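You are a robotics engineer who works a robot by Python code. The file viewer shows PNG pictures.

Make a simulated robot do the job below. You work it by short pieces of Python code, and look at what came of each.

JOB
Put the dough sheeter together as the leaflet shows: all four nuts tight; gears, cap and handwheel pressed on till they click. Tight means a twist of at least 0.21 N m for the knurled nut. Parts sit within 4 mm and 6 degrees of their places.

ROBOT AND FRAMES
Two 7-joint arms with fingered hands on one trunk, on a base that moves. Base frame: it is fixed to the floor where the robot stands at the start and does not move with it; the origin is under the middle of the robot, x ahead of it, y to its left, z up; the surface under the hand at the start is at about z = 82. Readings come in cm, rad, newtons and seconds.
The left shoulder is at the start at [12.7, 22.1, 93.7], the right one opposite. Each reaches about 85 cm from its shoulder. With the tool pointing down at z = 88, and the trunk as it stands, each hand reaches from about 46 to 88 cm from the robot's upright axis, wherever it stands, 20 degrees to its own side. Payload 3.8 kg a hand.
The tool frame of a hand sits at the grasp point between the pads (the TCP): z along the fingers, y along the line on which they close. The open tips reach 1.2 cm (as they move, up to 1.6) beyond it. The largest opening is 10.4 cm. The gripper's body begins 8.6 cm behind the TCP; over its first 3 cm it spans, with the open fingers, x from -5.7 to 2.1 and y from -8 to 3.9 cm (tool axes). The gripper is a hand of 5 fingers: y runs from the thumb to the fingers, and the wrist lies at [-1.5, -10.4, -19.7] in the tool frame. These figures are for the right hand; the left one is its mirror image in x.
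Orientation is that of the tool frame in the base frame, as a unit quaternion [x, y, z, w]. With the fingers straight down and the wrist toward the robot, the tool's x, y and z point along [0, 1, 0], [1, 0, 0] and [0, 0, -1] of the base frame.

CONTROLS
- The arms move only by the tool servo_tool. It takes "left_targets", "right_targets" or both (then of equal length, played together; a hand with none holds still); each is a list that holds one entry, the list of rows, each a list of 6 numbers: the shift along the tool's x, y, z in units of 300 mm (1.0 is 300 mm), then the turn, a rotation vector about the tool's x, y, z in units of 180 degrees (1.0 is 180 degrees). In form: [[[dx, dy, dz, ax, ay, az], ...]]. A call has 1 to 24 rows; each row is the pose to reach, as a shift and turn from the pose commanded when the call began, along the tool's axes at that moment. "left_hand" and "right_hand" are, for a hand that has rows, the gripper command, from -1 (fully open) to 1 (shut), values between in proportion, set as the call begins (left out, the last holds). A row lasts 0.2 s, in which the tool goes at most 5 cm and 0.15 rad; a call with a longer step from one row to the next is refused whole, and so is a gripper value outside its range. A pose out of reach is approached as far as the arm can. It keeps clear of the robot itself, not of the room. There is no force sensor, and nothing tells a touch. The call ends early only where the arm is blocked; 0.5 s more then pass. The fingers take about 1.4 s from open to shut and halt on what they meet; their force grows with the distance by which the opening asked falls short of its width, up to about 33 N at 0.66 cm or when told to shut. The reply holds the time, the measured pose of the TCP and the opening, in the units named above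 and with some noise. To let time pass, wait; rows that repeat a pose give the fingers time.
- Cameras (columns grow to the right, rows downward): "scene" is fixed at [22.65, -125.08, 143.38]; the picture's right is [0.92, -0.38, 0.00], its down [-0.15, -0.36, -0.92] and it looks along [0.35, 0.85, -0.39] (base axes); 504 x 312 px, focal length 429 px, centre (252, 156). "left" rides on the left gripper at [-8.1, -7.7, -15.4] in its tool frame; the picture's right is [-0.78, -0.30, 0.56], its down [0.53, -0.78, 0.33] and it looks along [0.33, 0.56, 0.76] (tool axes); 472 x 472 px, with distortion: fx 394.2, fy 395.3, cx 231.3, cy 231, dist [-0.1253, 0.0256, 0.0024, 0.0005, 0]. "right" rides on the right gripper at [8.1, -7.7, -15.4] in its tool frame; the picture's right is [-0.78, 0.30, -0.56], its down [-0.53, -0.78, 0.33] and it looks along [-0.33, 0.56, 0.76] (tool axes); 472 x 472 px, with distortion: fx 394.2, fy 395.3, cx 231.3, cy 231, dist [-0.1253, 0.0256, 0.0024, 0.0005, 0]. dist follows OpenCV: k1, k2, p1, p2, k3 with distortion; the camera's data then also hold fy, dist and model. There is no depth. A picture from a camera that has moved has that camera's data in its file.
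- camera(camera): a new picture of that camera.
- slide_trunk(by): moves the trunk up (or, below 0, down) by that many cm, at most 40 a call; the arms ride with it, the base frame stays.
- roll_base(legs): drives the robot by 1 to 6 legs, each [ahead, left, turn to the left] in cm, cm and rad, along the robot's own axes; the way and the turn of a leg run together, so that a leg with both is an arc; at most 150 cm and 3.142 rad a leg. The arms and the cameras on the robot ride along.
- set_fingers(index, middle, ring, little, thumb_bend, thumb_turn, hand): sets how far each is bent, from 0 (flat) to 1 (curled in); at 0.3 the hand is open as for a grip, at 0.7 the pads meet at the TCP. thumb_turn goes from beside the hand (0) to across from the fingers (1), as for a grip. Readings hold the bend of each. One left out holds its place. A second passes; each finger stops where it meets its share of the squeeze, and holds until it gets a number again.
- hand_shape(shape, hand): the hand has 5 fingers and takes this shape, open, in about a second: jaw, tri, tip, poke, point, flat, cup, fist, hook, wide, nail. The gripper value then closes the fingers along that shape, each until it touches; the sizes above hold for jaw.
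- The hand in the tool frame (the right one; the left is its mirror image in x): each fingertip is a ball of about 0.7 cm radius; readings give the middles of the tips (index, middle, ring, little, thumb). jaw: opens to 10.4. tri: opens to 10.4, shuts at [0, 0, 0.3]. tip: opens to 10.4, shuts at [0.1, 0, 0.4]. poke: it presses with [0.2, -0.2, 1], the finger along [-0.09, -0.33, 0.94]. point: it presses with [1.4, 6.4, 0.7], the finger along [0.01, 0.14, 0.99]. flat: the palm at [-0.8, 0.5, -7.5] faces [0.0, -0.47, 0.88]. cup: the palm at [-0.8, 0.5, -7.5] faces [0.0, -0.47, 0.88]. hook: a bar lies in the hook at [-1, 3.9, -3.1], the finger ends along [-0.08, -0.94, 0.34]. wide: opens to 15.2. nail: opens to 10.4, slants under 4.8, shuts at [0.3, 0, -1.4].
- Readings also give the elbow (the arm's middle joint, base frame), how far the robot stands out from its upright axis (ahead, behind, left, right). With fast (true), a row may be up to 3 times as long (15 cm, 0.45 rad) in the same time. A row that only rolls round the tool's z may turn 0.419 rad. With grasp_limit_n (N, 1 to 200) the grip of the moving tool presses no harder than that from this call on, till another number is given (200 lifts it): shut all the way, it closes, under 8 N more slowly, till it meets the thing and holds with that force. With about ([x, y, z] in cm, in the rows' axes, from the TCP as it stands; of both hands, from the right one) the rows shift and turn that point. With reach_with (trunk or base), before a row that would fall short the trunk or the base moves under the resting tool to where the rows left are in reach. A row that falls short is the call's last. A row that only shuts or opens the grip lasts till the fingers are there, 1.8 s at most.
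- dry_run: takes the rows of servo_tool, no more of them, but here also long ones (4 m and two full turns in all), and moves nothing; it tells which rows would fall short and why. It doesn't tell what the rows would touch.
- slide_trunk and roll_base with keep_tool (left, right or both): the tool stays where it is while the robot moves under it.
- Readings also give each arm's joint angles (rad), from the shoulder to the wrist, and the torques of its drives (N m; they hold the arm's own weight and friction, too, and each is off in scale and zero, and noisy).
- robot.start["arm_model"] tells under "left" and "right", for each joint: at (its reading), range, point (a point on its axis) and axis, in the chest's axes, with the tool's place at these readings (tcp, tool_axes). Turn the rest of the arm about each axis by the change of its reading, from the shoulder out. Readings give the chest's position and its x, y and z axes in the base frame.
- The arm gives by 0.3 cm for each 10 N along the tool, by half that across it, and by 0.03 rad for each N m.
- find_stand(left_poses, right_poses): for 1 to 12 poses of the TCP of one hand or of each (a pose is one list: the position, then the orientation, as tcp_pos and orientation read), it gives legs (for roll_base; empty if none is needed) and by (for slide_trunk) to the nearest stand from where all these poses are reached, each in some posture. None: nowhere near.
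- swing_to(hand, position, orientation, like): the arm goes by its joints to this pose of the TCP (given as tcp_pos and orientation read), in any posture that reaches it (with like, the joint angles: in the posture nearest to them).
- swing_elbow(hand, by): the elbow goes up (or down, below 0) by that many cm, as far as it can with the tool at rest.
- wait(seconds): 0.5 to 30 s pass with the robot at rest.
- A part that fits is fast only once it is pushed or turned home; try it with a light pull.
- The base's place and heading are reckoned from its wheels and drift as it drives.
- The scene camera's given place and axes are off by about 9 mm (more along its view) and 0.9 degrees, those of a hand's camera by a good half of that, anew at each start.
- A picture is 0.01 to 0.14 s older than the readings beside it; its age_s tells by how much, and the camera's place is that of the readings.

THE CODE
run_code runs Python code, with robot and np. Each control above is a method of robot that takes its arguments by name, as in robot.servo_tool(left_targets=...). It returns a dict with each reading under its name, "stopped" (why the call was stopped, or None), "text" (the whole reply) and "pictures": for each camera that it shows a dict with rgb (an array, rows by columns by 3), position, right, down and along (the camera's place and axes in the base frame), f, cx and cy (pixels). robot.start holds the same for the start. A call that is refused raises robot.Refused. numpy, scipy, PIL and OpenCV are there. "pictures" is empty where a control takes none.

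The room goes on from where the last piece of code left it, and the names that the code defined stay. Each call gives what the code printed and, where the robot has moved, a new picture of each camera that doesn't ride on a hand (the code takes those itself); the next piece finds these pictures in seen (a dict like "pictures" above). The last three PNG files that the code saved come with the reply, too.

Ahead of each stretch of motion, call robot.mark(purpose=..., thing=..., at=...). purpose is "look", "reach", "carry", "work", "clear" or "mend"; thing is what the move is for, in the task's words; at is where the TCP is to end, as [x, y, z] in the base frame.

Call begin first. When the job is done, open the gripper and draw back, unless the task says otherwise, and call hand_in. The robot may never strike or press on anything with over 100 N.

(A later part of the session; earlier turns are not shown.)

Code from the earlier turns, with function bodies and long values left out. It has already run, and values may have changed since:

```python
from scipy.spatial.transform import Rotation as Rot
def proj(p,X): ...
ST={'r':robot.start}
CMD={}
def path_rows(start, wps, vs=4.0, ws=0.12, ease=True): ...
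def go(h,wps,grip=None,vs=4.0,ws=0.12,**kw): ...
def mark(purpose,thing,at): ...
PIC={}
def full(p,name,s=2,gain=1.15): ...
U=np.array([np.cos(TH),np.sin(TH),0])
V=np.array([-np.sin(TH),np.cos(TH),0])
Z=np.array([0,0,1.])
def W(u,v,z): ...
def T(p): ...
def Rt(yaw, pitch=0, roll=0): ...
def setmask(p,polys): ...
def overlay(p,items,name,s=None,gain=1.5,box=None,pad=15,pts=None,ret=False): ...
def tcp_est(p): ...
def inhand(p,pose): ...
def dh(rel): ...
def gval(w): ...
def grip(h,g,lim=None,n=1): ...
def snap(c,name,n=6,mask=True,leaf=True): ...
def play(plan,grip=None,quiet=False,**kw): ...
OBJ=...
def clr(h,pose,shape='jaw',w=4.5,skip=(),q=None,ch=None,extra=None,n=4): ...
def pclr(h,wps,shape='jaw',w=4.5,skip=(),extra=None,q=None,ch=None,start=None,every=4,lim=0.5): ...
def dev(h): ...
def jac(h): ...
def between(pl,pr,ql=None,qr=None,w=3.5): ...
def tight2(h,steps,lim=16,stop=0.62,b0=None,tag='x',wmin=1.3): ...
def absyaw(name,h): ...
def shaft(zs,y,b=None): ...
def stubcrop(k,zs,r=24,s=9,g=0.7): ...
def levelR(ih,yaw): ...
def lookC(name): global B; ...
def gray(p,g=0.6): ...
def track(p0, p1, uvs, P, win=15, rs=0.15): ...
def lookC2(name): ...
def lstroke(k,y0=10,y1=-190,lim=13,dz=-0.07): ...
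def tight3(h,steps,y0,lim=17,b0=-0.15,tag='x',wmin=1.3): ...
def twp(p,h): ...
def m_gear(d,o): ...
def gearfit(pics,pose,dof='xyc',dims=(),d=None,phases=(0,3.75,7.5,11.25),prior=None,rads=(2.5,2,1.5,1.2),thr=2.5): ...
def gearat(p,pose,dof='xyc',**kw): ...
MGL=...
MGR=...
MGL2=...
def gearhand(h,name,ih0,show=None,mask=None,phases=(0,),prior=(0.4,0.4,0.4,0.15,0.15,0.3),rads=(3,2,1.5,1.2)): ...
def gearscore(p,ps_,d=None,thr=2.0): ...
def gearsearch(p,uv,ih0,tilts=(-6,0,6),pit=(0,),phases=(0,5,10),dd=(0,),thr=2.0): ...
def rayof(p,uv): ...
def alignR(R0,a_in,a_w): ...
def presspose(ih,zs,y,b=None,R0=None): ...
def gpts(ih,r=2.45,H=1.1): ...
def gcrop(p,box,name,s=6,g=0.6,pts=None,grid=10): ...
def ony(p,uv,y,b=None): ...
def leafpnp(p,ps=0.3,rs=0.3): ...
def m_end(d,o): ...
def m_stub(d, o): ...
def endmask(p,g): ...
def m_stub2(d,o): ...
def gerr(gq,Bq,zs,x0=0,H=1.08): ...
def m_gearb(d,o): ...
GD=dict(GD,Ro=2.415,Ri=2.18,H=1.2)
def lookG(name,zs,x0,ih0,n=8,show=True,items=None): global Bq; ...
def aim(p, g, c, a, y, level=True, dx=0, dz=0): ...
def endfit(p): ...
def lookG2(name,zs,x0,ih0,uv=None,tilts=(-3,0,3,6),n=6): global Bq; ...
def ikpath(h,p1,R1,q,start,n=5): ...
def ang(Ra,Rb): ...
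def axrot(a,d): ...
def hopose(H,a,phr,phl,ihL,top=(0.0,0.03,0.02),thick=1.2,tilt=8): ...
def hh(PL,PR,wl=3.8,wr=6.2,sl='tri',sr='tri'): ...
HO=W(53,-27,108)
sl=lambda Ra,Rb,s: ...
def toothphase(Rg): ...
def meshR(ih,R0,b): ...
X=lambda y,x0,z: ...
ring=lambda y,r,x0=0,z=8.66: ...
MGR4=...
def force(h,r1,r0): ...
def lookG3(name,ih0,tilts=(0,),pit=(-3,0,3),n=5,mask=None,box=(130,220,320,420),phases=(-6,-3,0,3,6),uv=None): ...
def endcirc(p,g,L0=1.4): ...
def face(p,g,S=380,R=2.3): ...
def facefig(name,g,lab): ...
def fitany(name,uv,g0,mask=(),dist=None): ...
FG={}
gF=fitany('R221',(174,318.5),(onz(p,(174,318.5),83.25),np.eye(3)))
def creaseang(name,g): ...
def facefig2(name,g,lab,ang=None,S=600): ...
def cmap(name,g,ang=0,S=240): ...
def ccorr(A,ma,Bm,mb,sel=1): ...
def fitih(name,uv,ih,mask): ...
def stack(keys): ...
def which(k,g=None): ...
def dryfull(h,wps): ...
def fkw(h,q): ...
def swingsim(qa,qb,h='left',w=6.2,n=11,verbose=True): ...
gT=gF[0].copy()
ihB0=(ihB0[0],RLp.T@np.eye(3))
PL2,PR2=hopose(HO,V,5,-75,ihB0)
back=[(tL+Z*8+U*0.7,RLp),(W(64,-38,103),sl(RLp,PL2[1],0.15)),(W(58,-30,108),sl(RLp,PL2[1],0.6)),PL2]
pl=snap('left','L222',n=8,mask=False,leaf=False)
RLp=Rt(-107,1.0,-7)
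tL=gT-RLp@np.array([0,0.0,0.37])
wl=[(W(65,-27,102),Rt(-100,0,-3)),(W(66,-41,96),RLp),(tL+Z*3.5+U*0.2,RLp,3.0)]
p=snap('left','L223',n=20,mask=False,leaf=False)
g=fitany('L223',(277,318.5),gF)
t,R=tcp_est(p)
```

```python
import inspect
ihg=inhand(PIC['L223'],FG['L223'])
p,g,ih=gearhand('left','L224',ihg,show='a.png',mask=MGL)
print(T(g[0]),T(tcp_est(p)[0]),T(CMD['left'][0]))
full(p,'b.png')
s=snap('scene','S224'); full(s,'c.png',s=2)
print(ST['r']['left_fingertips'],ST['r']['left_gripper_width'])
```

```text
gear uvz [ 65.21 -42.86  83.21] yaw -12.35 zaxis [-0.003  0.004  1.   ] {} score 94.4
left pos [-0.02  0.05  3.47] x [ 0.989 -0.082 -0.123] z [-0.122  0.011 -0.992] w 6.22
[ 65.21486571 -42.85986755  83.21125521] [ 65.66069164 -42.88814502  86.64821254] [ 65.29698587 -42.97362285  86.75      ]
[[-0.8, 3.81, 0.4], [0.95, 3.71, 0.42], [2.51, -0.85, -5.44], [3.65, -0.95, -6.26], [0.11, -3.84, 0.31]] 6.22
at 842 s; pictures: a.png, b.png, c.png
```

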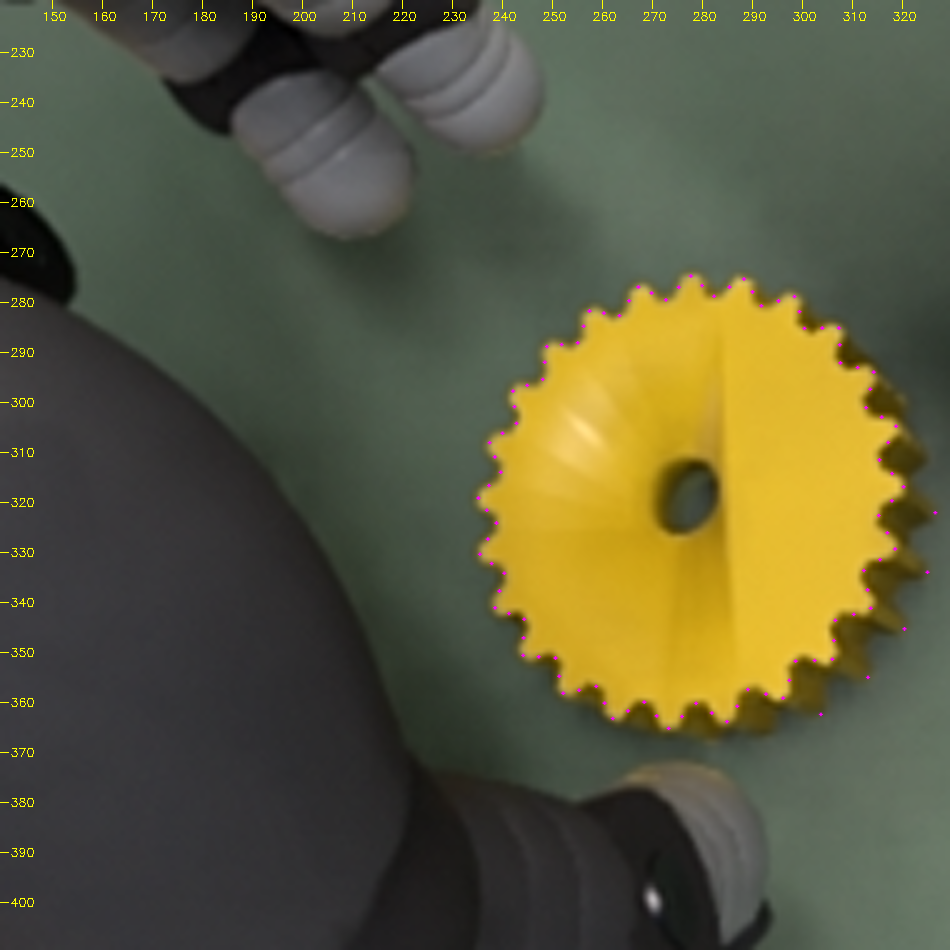

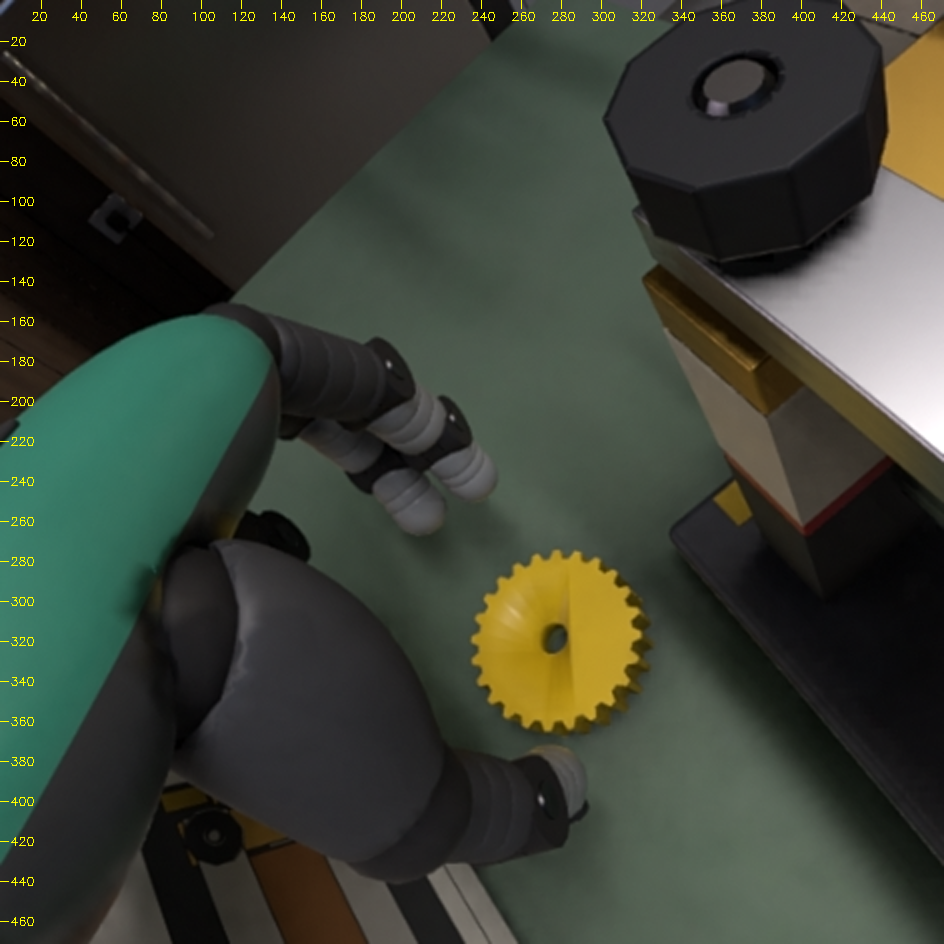

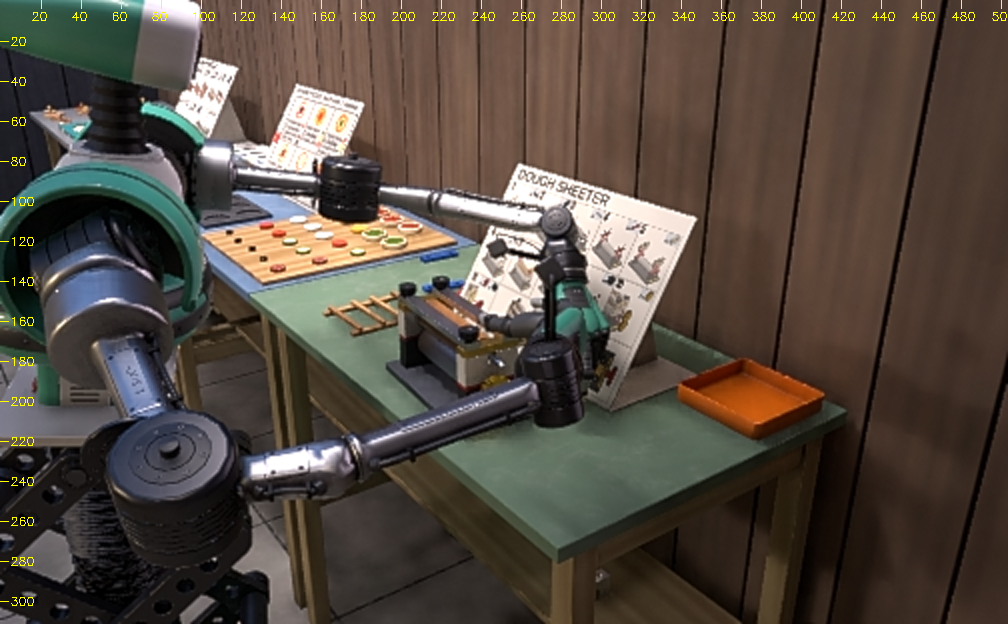

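```python
print({k:(v if not hasattr(v,'shape') else v.shape) for k,v in OBJ.items()})
tcp,Rr=tcp_est(p)
tgt=g[0]-Rr@np.array([0,0.05,0.0]); tgt[2]=83.3
print(T(tgt), Rr.T@(g[0]-tgt))
pk=CMD['left'][0]+(tgt-tcp)
print(T(pk), T(tgt+Rr@np.array([-8.1,-7.7,-15.4])), T(np.array(p['position'])))
```

```text
{'rods': <function sd_rods at 0x7f93976fede0>, 'stack': <function sd_stack at 0x7f93976fee80>, 'steel': <function sd_roll.<locals>.f at 0x7f93976fefc0>, 'plate': <function <lambda> at 0x7f93976ff060>, 'wheel': <function ocyl.<locals>.<lambda> at 0x7f93976ff920>, 'cap': <function ocyl.<locals>.<lambda> at 0x7f93976ff9c0>, 'wood': <function sd_roll.<locals>.f at 0x7f93978d42c0>, 'blue1': <function obox.<locals>.<lambda> at 0x7f93978d5120>, 'blue2': <function obox.<locals>.<lambda> at 0x7f93976d0900>, 'barB': <function obox.<locals>.<lambda> at 0x7f9397872fc0>, 'barF': <function obox.<locals>.<lambda> at 0x7f9397873060>, 'nRB': <function <lambda>.<locals>.<lambda> at 0x7f93978c44a0>, 'nRF': <function <lambda>.<locals>.<lambda> at 0x7f93978d72e0>, 'nLB': <function <lambda>.<locals>.<lambda> at 0x7f93978d76a0>, 'nLF': <function <lambda>.<locals>.<lambda> at 0x7f93978c4180>, 'gA': <function <lambda>.<locals>.<lambda> at 0x7f9397791080>}
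[ 65.22952238 -42.81206972  83.3       ] [0.0106026  0.04867259 0.08884622]
[ 64.86581661 -42.89754756  83.40178746] [ 61.61243821 -33.39779822  99.43530893] [ 62.40187312 -34.01463219 102.41442467]
at 842 s; pictures: none, as the robot has not moved
```

```python
RLp=CMD['left'][1]
pclr('left',[(pk,RLp)],shape='tri',w=6.2,every=1)
```

```text
[ 65.1 -42.9  85.1] [(1.8, 'table', 'tip'), (3.5, 'leaflet', 'curled'), (3.6, 'plate', 'tip')] e 0.000 jm 0.43
[ 64.9 -42.9  83.4] [(0.1, 'table', 'tip'), (2.6, 'barB', 'cam'), (2.9, 'leaflet', 'curled')] e 0.000 jm 0.42
q [ 1.51  0.02 -1.54  0.62  2.07 -1.13 -1.05]
at 842 s; pictures: none, as the robot has not moved
```

```python
mark('mend','gear',pk)
go('left',[(pk+Z*1.0,RLp)],vs=1.4)
go('left',[(pk,RLp)],vs=0.5)
p,g,ih=gearhand('left','L225',(np.array([0,0.05,0.1]),ih[1]),show='a.png',mask=MGL)
print(T(g[0]),T(tcp_est(p)[0]),dev('left'))
```

```text
left uvz [ 64.95 -42.86  84.4 ] d [ 0.08  0.03 -0.  ] drot [ 0.2 -0.3 -0. ] yaw -107.0 z [-0.12  0.02 -0.99] w 6.22 q [ 1.53  0.04 -1.53  0.66  2.05 -1.14 -1.02] elb [ 51.  -8. 108.] t 843.0
left uvz [ 64.91 -42.83  83.4 ] d [ 0.05  0.07 -0.  ] drot [ 0.2 -0.3 -0. ] yaw -107.0 z [-0.12  0.02 -0.99] w 6.22 q [ 1.51  0.03 -1.53  0.64  2.05 -1.13 -1.04] elb [ 51.  -8. 108.] t 844.0
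gear uvz [ 65.1  -42.89  83.33] yaw -12.36 zaxis [0.001 0.004 1.   ] {} score 76.8
left pos [0.14 0.02 0.15] x [ 0.99  -0.081 -0.12 ] z [-0.119  0.009 -0.993] w 6.22
[ 65.09999129 -42.89047877  83.33349063] [ 64.99111933 -42.83631708  83.50103601] [ 0.04778501  0.07186099 -0.00178746]
at 844 s; pictures: scene, a.png
```

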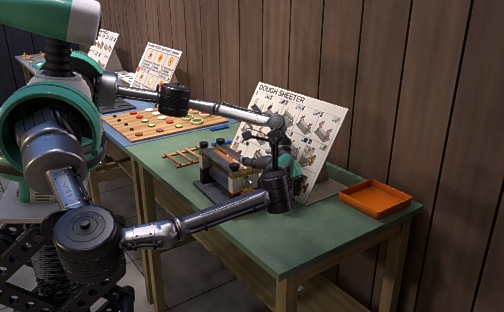

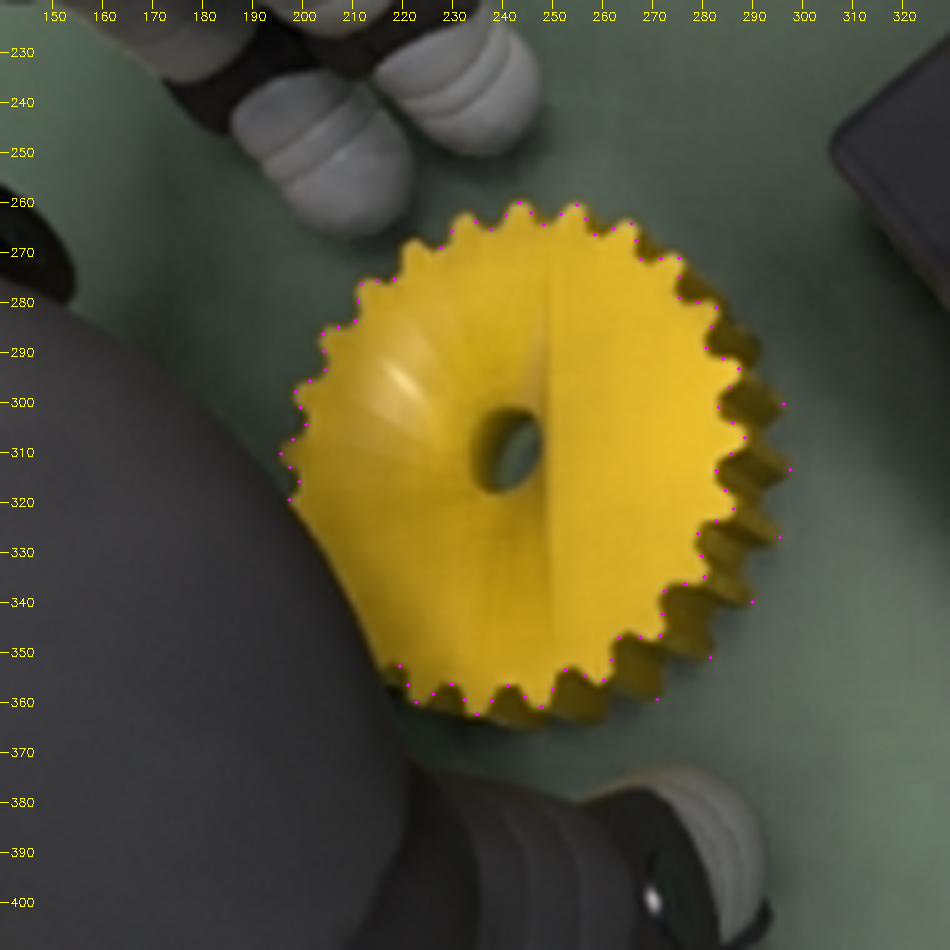

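```python
pk2=CMD['left'][0]+RLp@np.array([0.13,0,0.05])
go('left',[(pk2,RLp)],vs=0.5)
grip('left',1,lim=15)
p,g,ih=gearhand('left','L226',(np.array([0,0.05,0.1]),ih[1]),show='a.png',mask=MGL2)
print(dev('left'))
```

```text
left uvz [ 64.89 -42.96  83.33] d [-0.09 -0.03 -0.01] drot [ 0.2 -0.3 -0. ] yaw -107.0 z [-0.12  0.02 -0.99] w 6.22 q [ 1.51  0.02 -1.52  0.62  2.05 -1.13 -1.04] elb [ 51.  -9. 108.] t 844.6
left uvz [ 64.94 -42.99  83.28] d [-0.04 -0.05 -0.06] drot [ 0.  -0.4 -0. ] yaw -107.0 z [-0.11  0.02 -0.99] w 3.81 q [ 1.51  0.02 -1.52  0.62  2.05 -1.13 -1.05] elb [ 51.  -9. 108.] t 846.5
[[-0.9, 2.57, 0.4], [0.97, 2.47, 0.45], [2.45, -0.65, -6.15], [3.54, -0.8, -6.66], [0.03, -2.88, 0.31]] [0.56, 0.56, 0.99, 1.0, 0.55, 1.0]
gear uvz [ 65.06 -42.89  83.27] yaw -12.46 zaxis [0.001 0.008 1.   ] {} score 35.9
left pos [ 0.02 -0.1   0.12] x [ 0.99  -0.079 -0.12 ] z [-0.12   0.009 -0.993] w 3.81
[-0.04453943 -0.05072627 -0.05632711]
at 846 s; pictures: scene, a.png
```

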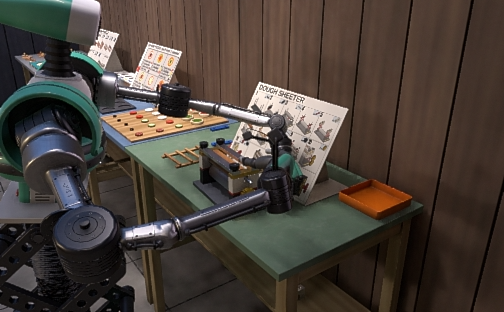

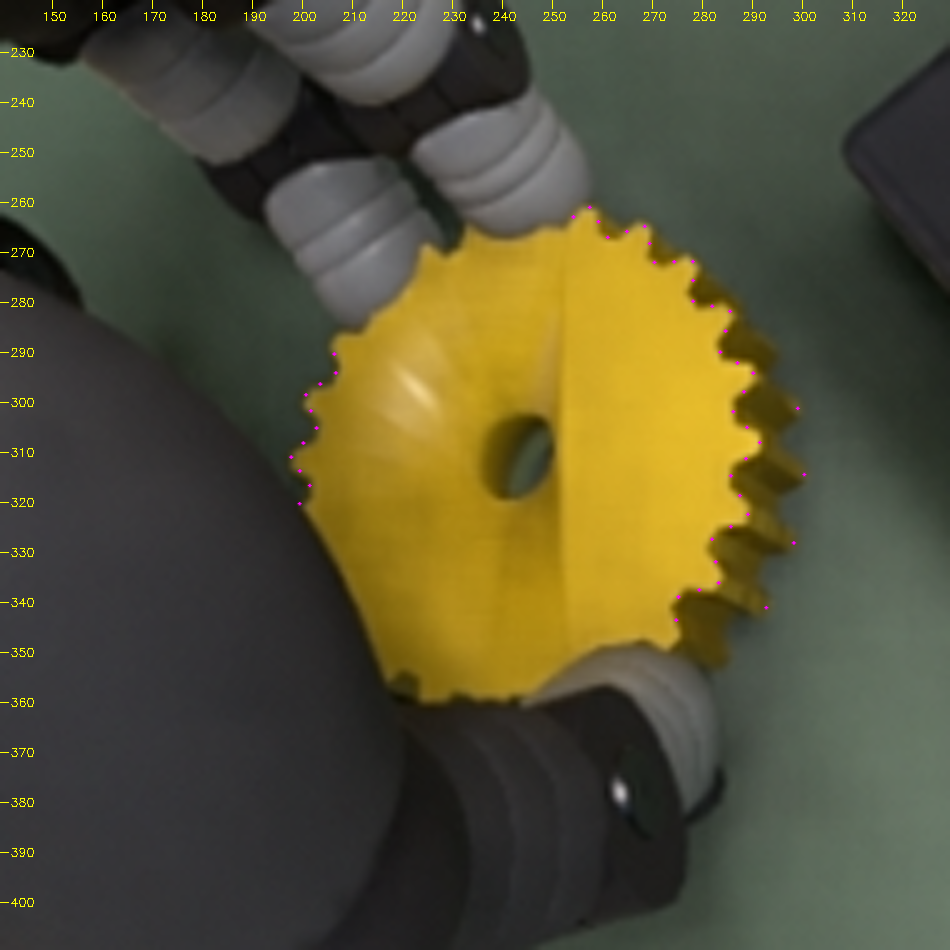

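```python
ihL=ih
PL2,PR2=hopose(HO,V,5,-75,ihL)
tL=CMD['left'][0]
wps=[(tL+Z*3+U*0.2,RLp),(tL+Z*8+U*0.7,RLp),(W(64,-38,103),sl(RLp,PL2[1],0.15)),(W(58,-30,108),sl(RLp,PL2[1],0.6)),PL2]
pclr('left',wps,shape='tri',w=3.8,extra=gpts(ihL),every=3)
print(T(CMD['right'][0]),T(PR2[0]),T(PL2[0]), np.degrees(Rot.from_matrix(CMD['right'][1].T@PR2[1]).magnitude()))
```

```text
[ 65.1 -42.9  84.8] [(1.5, 'table', 'part'), (1.9, 'plate', 'part'), (3.4, 'leaflet', 'curled')] e 0.000 jm 0.43
[ 65.5 -42.9  89.7] [(4.2, 'stack', 'part'), (5.4, 'leaflet', 'curled'), (5.4, 'rods', 'part')] e 0.000 jm 0.45
[ 65.2 -41.5  94.7] [(3.7, 'stack', 'part'), (3.8, 'nRB', 'part'), (4.0, 'barB', 'part')] e 0.000 jm 0.60
[ 64.5 -39.4  99.7] [(3.3, 'nRB', 'part'), (4.2, 'rods', 'part'), (4.3, 'barB', 'part')] e 0.000 jm 0.73
[ 63.4 -37.2 103.5] [(6.2, 'nRB', 'part'), (6.7, 'rods', 'part'), (6.9, 'barB', 'part')] e 0.000 jm 0.68
[ 61.6 -34.8 105. ] [(7.5, 'barB', 'tip'), (8.1, 'nRB', 'part'), (8.6, 'rods', 'part')] e 0.000 jm 0.59
[ 59.8 -32.4 106.5] [(8.3, 'barB', 'tip'), (9.8, 'barF', 'part'), (9.8, 'wood', 'tip')] e 0.000 jm 0.45
[ 58. -30. 108.] [(9.5, 'barB', 'tip'), (9.8, 'nLB', 'thumb'), (10.0, 'barF', 'tip')] e 0.000 jm 0.23
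[ 56.3 -28.8 108. ] [(8.9, 'nLB', 'thumb'), (8.9, 'nLF', 'thumb'), (9.0, 'rods', 'thumb')] e 0.000 jm 0.03
[ 54.7 -27.5 108.1] [(7.1, 'nLB', 'palm'), (7.3, 'nLF', 'j7'), (7.4, 'rods', 'thumb')] e 0.000 jm 0.00
[ 53.  -26.3 108.1] [(5.0, 'nLF', 'palm'), (5.8, 'rods', 'palm'), (6.2, 'barF', 'j7')] e 0.000 jm 0.00
q [ 0.14  0.58 -0.28  2.14  2.86 -0.62 -1.67]
[ 50. -52. 104.] [ 52.97036666 -27.61980536 108.00544177] [ 53.01939273 -26.27673285 108.09298555] 8.971507585104126e-15
at 846 s; pictures: none, as the robot has not moved
```

```python
dryfull('left',wps)
mark('mend','gear',PL2[0])
go('left',wps[:1],vs=0.8)
p,g,ih=gearhand('left','L227',ihL,show='a.png',mask=MGL2)
```

```text
10 every row is in reach
left 
left uvz [ 65.26 -42.98  86.39] d [ 0.08 -0.04  0.05] drot [ 0.2 -0.3 -0. ] yaw -107.0 z [-0.12  0.02 -0.99] w 3.68 q [ 1.55  0.04 -1.5   0.66  2.04 -1.17 -1.  ] elb [ 52.  -8. 109.] t 847.8
gear uvz [ 65.36 -42.94  86.35] yaw -11.85 zaxis [ 0.01  -0.002  1.   ] {} score 43.5
left pos [ 0.03 -0.16  0.07] x [ 0.99  -0.091 -0.109] z [-0.109  0.014 -0.994] w 3.68
at 848 s; pictures: scene, a.png
```

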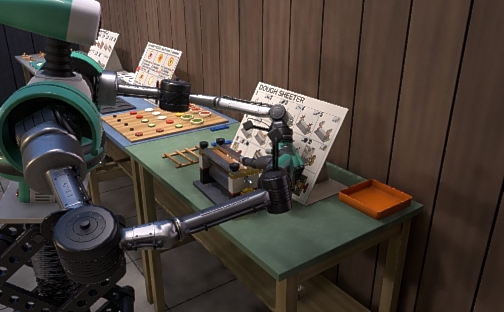

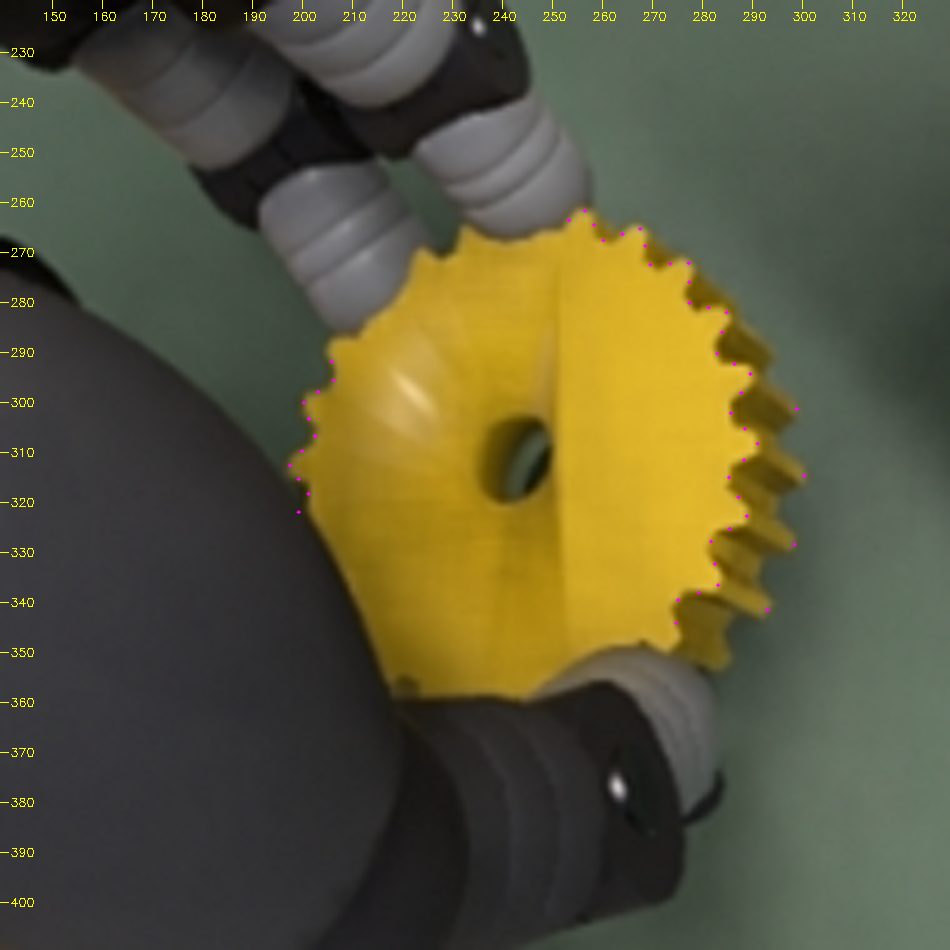

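```python
ihL=ih
PL2,PR2=hopose(HO,V,5,-75,ihL)
wps=[(tL+Z*8+U*0.7,RLp),(W(64,-38,103),sl(RLp,PL2[1],0.15)),(W(58,-30,108),sl(RLp,PL2[1],0.6)),PL2]
rl=path_rows(CMD['left'],wps,2.6,0.11)
rr=path_rows(CMD['right'],[(PR2[0]-V*4.5,PR2[1])],2.6,0.11)
rr=[CMD['right']]*(len(rl)+2-len(rr))+rr
print(len(rl),len(rr))
rl2=rl+[rl[-1]]*2
print([ (hh(a,b)[0]) for a,b in zip(rl2,rr)])
```

```text
20 22
[np.float64(11.99), np.float64(11.42), np.float64(11.52), np.float64(11.24), np.float64(11.38), np.float64(11.96), np.float64(12.61), np.float64(13.37), np.float64(14.03), np.float64(14.88), np.float64(15.87), np.float64(17.0), np.float64(18.24), np.float64(19.57), np.float64(17.71), np.float64(15.86), np.float64(14.05), np.float64(12.29), np.float64(10.61), np.float64(9.03), np.float64(6.61), np.float64(4.33)]
at 848 s; pictures: none, as the robot has not moved
```

```python
play({'left':rl2,'right':rr})
pR=snap('right','R228',n=4,mask=False,leaf=False); full(pR,'b.png',gain=1.4)
p,g,ih=gearhand('left','L228',ihL,show='a.png',mask=MGL2)
print(np.array(proj(pR,g[0]-g[1][:,2]*1.2)))
```

```text
left uvz [ 53.26 -26.38 108.19] d [ 0.24 -0.05  0.04] drot [ 0.2 -0.1 -0.1] yaw 2.3 z [-0.1  -0.99  0.04] w 3.68 q [ 0.09  0.38 -0.17  2.14  2.51 -0.68 -1.4 ] elb [30. 13. 86.] t 852.6
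right uvz [ 52.85 -32.23 108.  ] d [-0.12 -0.11 -0.01] drot [ 0.1 -0.1  0.2] yaw 0.2 z [-0.02  0.99 -0.14] w 6.2 q [ 0.9   1.03 -0.75  2.09  2.11 -0.6   0.73] elb [ 13. -64. 103.] t 852.6
gear uvz [ 53.24 -26.54 108.04] yaw -0.66 zaxis [ 0.01   1.    -0.004] {} score 36.0
left pos [ 0.06 -0.14  0.09] x [ 0.994 -0.05  -0.1  ] z [-0.099  0.009 -0.995] w 3.68
[172.75508719 316.03383103]
at 853 s; pictures: scene, b.png, a.png
```

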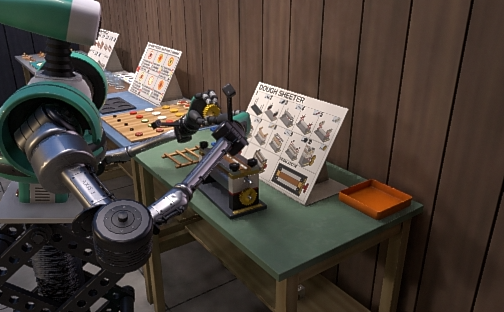

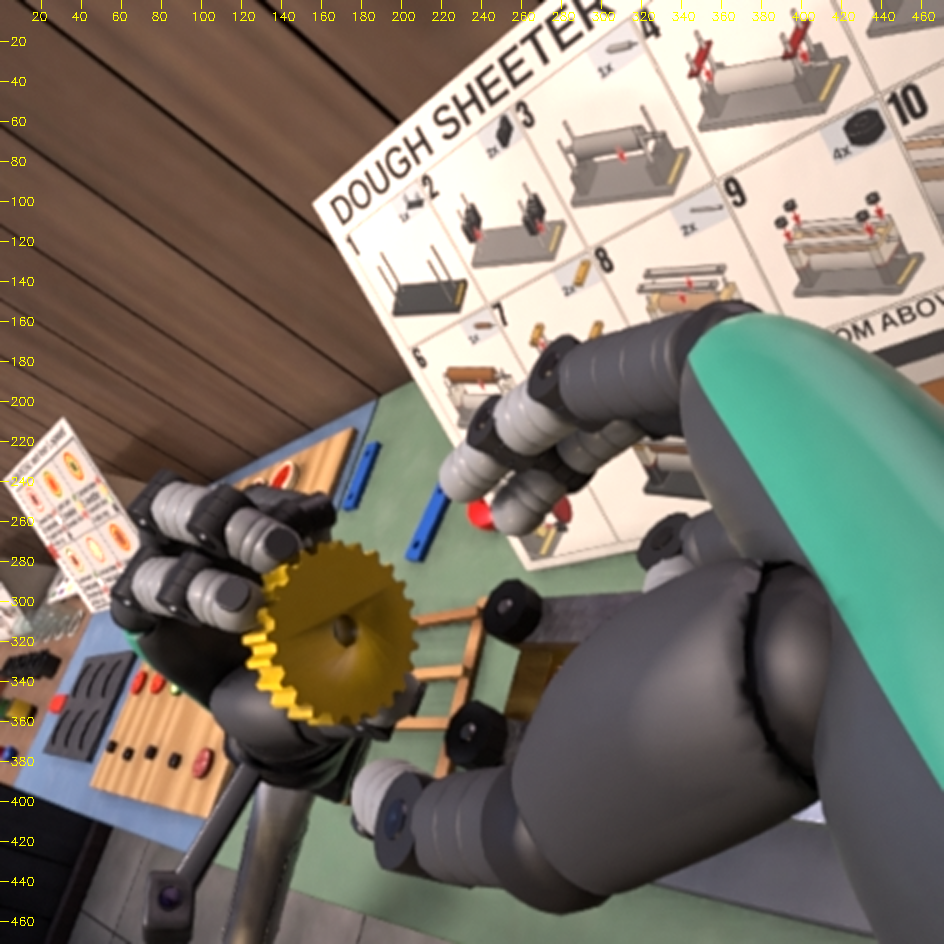

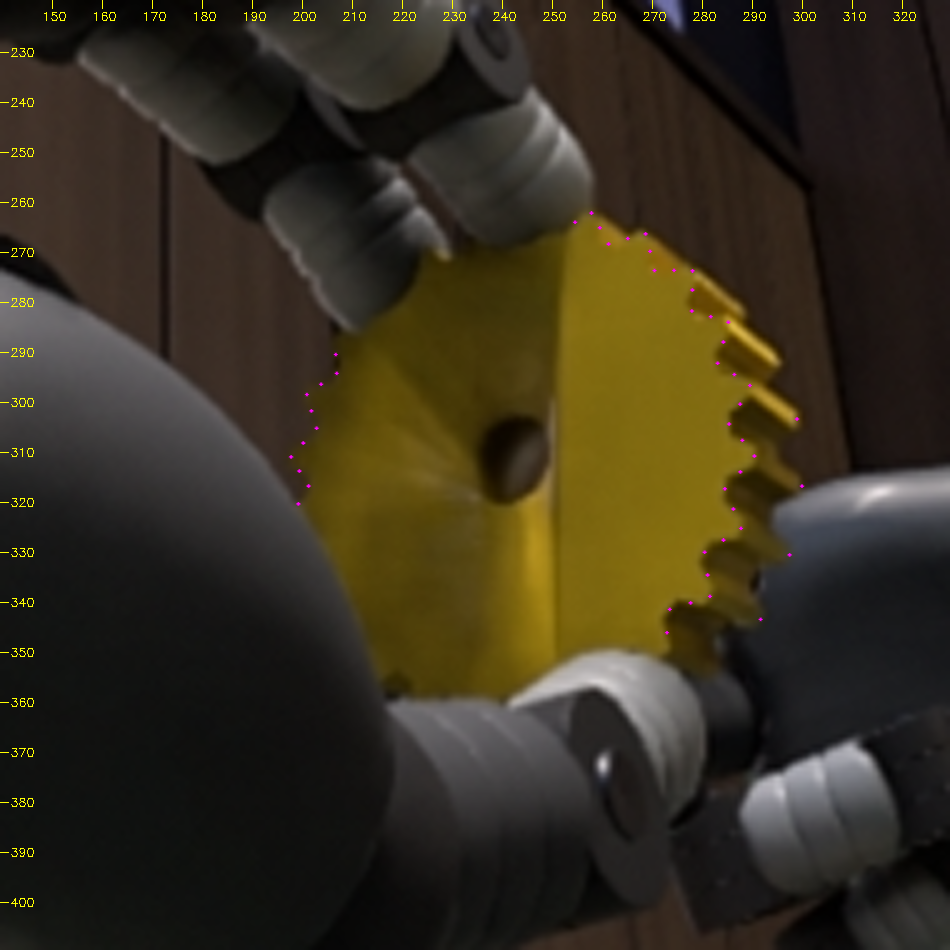

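```python
setmask(pR,MGR)
gflip=(g[0]-g[1][:,2]*1.2, g[1]@np.diag([1,-1,-1]))
gR,ihR=gearsearch(pR,(171.5,314),inhand(pR,gflip),tilts=(0,),phases=np.arange(0,15,2.5),thr=1.5)
overlay(pR,[(m_gear,GD,gR)],'a.png',gain=1.8,box=(110,250,230,380),s=7)
print(dh(inhand(pR,gflip)))
FG['R228']=gR
which('R228')
```

```text
score 74.4 uvz [ 53.28 -27.78 108.05] yaw 0.28 zaxis [ 0.001 -1.    -0.012] | pos [0.73 0.33 4.44] x [-0.218  0.975  0.034] z [-0.15   0.    -0.989]
pos [0.72 0.27 4.49] x [-0.221  0.975  0.018] z [-0.136 -0.012 -0.991]
R228 ang 60 top 0.30 bottom 0.05
at 853 s; pictures: a.png
```

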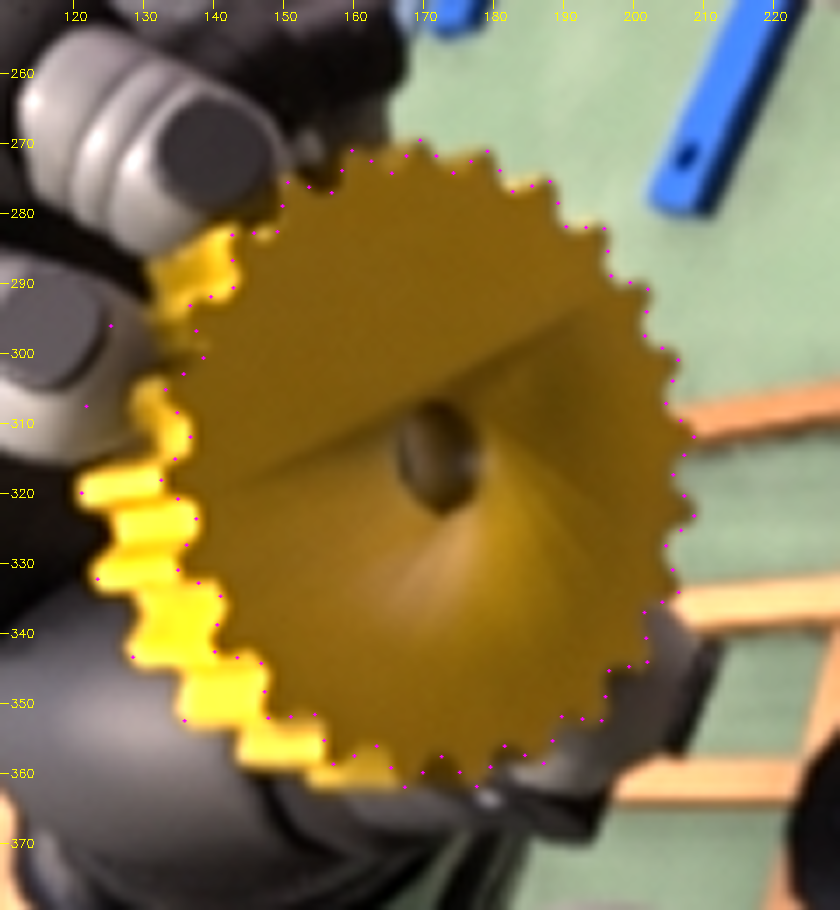

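```python
Rr=CMD['right'][1]; want=np.array([-0.02,-0.12,0.15])
pr=CMD['right'][0]+tcp_est(pR)[1]@(ihR[0]-want)
print(T(pr), hh(CMD['left'],(pr,Rr)))
mark('mend','gear',pr)
go('right',[(pr-V*2.0,Rr)],vs=1.3); go('right',[(pr,Rr)],vs=0.7)
pR=snap('right','R229',n=4,mask=False,leaf=False); setmask(pR,MGR)
gR,ihR=gearsearch(pR,np.array(proj(pR,gR[0])).ravel(),inhand(pR,gR),tilts=(0,),phases=(-2,0,2),thr=1.5)
overlay(pR,[(m_gear,GD,gR)],'a.png',gain=1.6,box=(130,220,320,420),s=5)
```

```text
[ 53.42237596 -27.76535594 108.11441266] (np.float64(1.89), 'tip', 'tip')
right uvz [ 53.26 -29.9  108.1 ] d [-0.16 -0.13 -0.01] drot [-0.  -0.1  0. ] yaw 0.0 z [-0.01  0.99 -0.14] w 6.2 q [ 0.95  1.   -0.82  2.11  2.01 -0.55  0.83] elb [ 14. -64. 103.] t 853.5
right uvz [ 53.46 -27.89 108.03] d [ 0.03 -0.13 -0.08] drot [ 0.1 -0.1  0.2] yaw 0.2 z [-0.02  0.99 -0.14] w 6.2 q [ 1.    0.96 -0.88  2.13  1.91 -0.52  0.92] elb [ 16. -64. 103.] t 854.5
score 69.0 uvz [ 53.19 -27.69 108.07] yaw 0.48 zaxis [ 0.005 -1.    -0.01 ] | pos [-0.01 -0.29  0.16] x [-0.266  0.963  0.044] z [-0.149  0.004 -0.989]
at 854 s; pictures: scene, a.png
```

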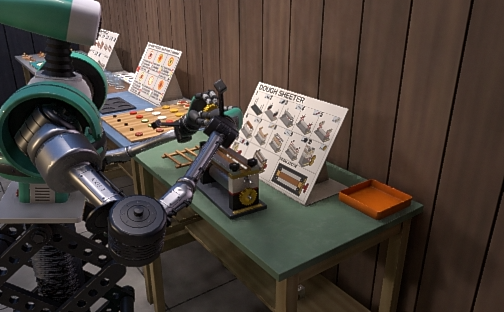

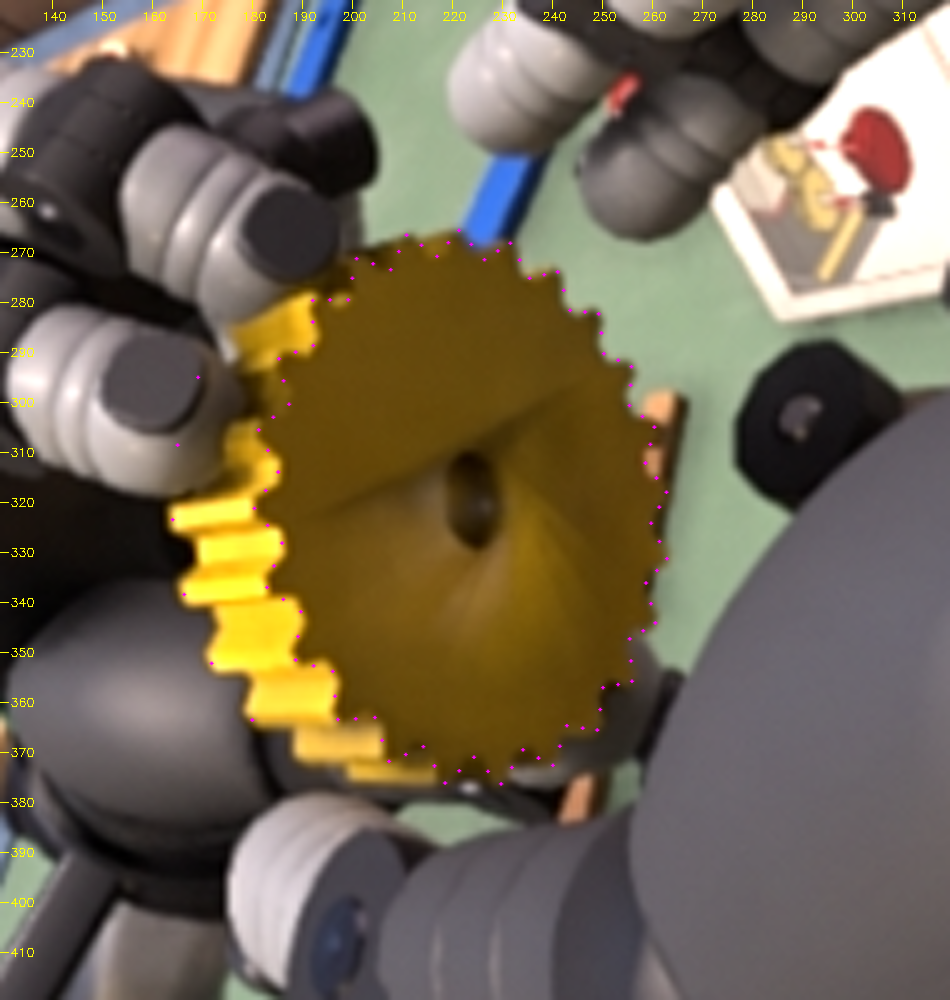

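```python
pr=CMD['right'][0]+Rr@np.array([0,-0.15,0])
play({'right':[(pr,Rr)]*7},{'right':gval(3.4)},grasp_limit_n=18)
print(ST['r']['right_fingertips'],ST['r']['left_gripper_width'],dev('right'),dev('left'))
pR=snap('right','R230',n=4,mask=False,leaf=False); setmask(pR,MGR4)
gR,ihR=gearsearch(pR,np.array(proj(pR,gR[0])).ravel(),inhand(pR,gR),tilts=(0,),phases=(-2,0,2),thr=1.5)
overlay(pR,[(m_gear,GD,gR)],'a.png',gain=1.6,box=(130,220,320,420),s=5)
```

```text
right uvz [ 53.15 -27.75 108.09] d [-0.12  0.02 -0.04] drot [-0.  -0.1  0. ] yaw 0.0 z [-0.01  0.99 -0.14] w 3.72 q [ 0.99  0.97 -0.88  2.14  1.91 -0.51  0.93] elb [ 15. -64. 103.] t 856.1
[[0.93, 2.55, 0.41], [-0.89, 2.55, 0.29], [-2.5, -0.67, -6.47], [-3.57, -0.77, -6.86], [0.01, -2.72, 0.25]] 3.76 [-0.12384443  0.01502426 -0.03775939] [ 0.27308665 -0.07962852  0.01538619]
score 45.5 uvz [ 53.11 -27.74 108.12] yaw 0.96 zaxis [ 0.012 -1.    -0.013] | pos [ 0.05 -0.03 -0.02] x [-0.242  0.969  0.047] z [-0.151  0.011 -0.989]
at 856 s; pictures: scene, a.png
```

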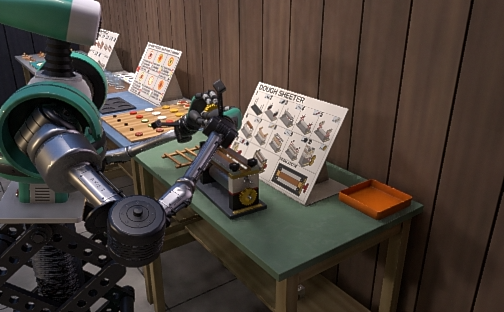

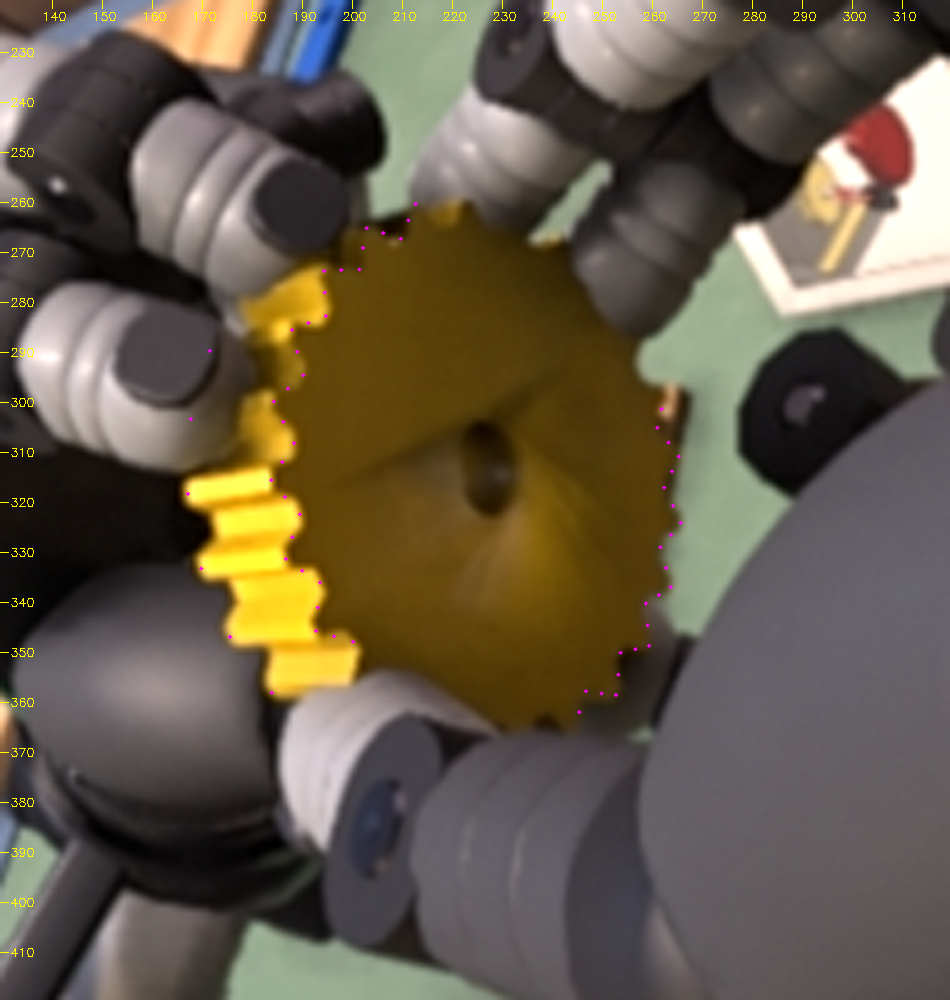

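```python
pl,Rl=CMD['left']
mark('clear','gear',pl+V*4)
play({'left':[(pl,Rl)]*3+path_rows((pl,Rl),[(pl+V*4,Rl)],1.0,0.1)},{'left':gval(6.0)})
pR=snap('right','R231',n=5,mask=False,leaf=False); setmask(pR,MGR4)
gR,ihR=gearsearch(pR,np.array(proj(pR,gR[0])).ravel(),inhand(pR,gR),tilts=(0,),phases=(-2,0,2),thr=1.5)
overlay(pR,[(m_gear,GD,gR)],'a.png',gain=1.6,box=(130,220,320,420),s=5)
print(ST['r']['right_gripper_width'],ST['r']['right_fingertips'])
full(PIC['L204'],'b.png')
```

```text
left uvz [ 53.09 -22.31 108.18] d [0.07 0.02 0.03] drot [ 0.2  0.  -0.1] yaw 2.2 z [-0.1  -0.99  0.04] w 5.97 q [-0.01  0.35 -0.02  2.19  2.48 -0.78 -1.3 ] elb [28. 14. 87.] t 859.0
score 44.9 uvz [ 53.19 -27.7  108.02] yaw 1.28 zaxis [ 0.018 -1.    -0.011] | pos [-0.02  0.03  0.05] x [-0.25   0.967  0.054] z [-0.148  0.017 -0.989]
3.72 [[0.82, 2.62, 0.42], [-0.91, 2.63, 0.44], [-2.58, -0.54, -6.52], [-3.59, -0.55, -7.11], [0.01, -2.72, 0.25]]
at 859 s; pictures: scene, a.png, b.png
```

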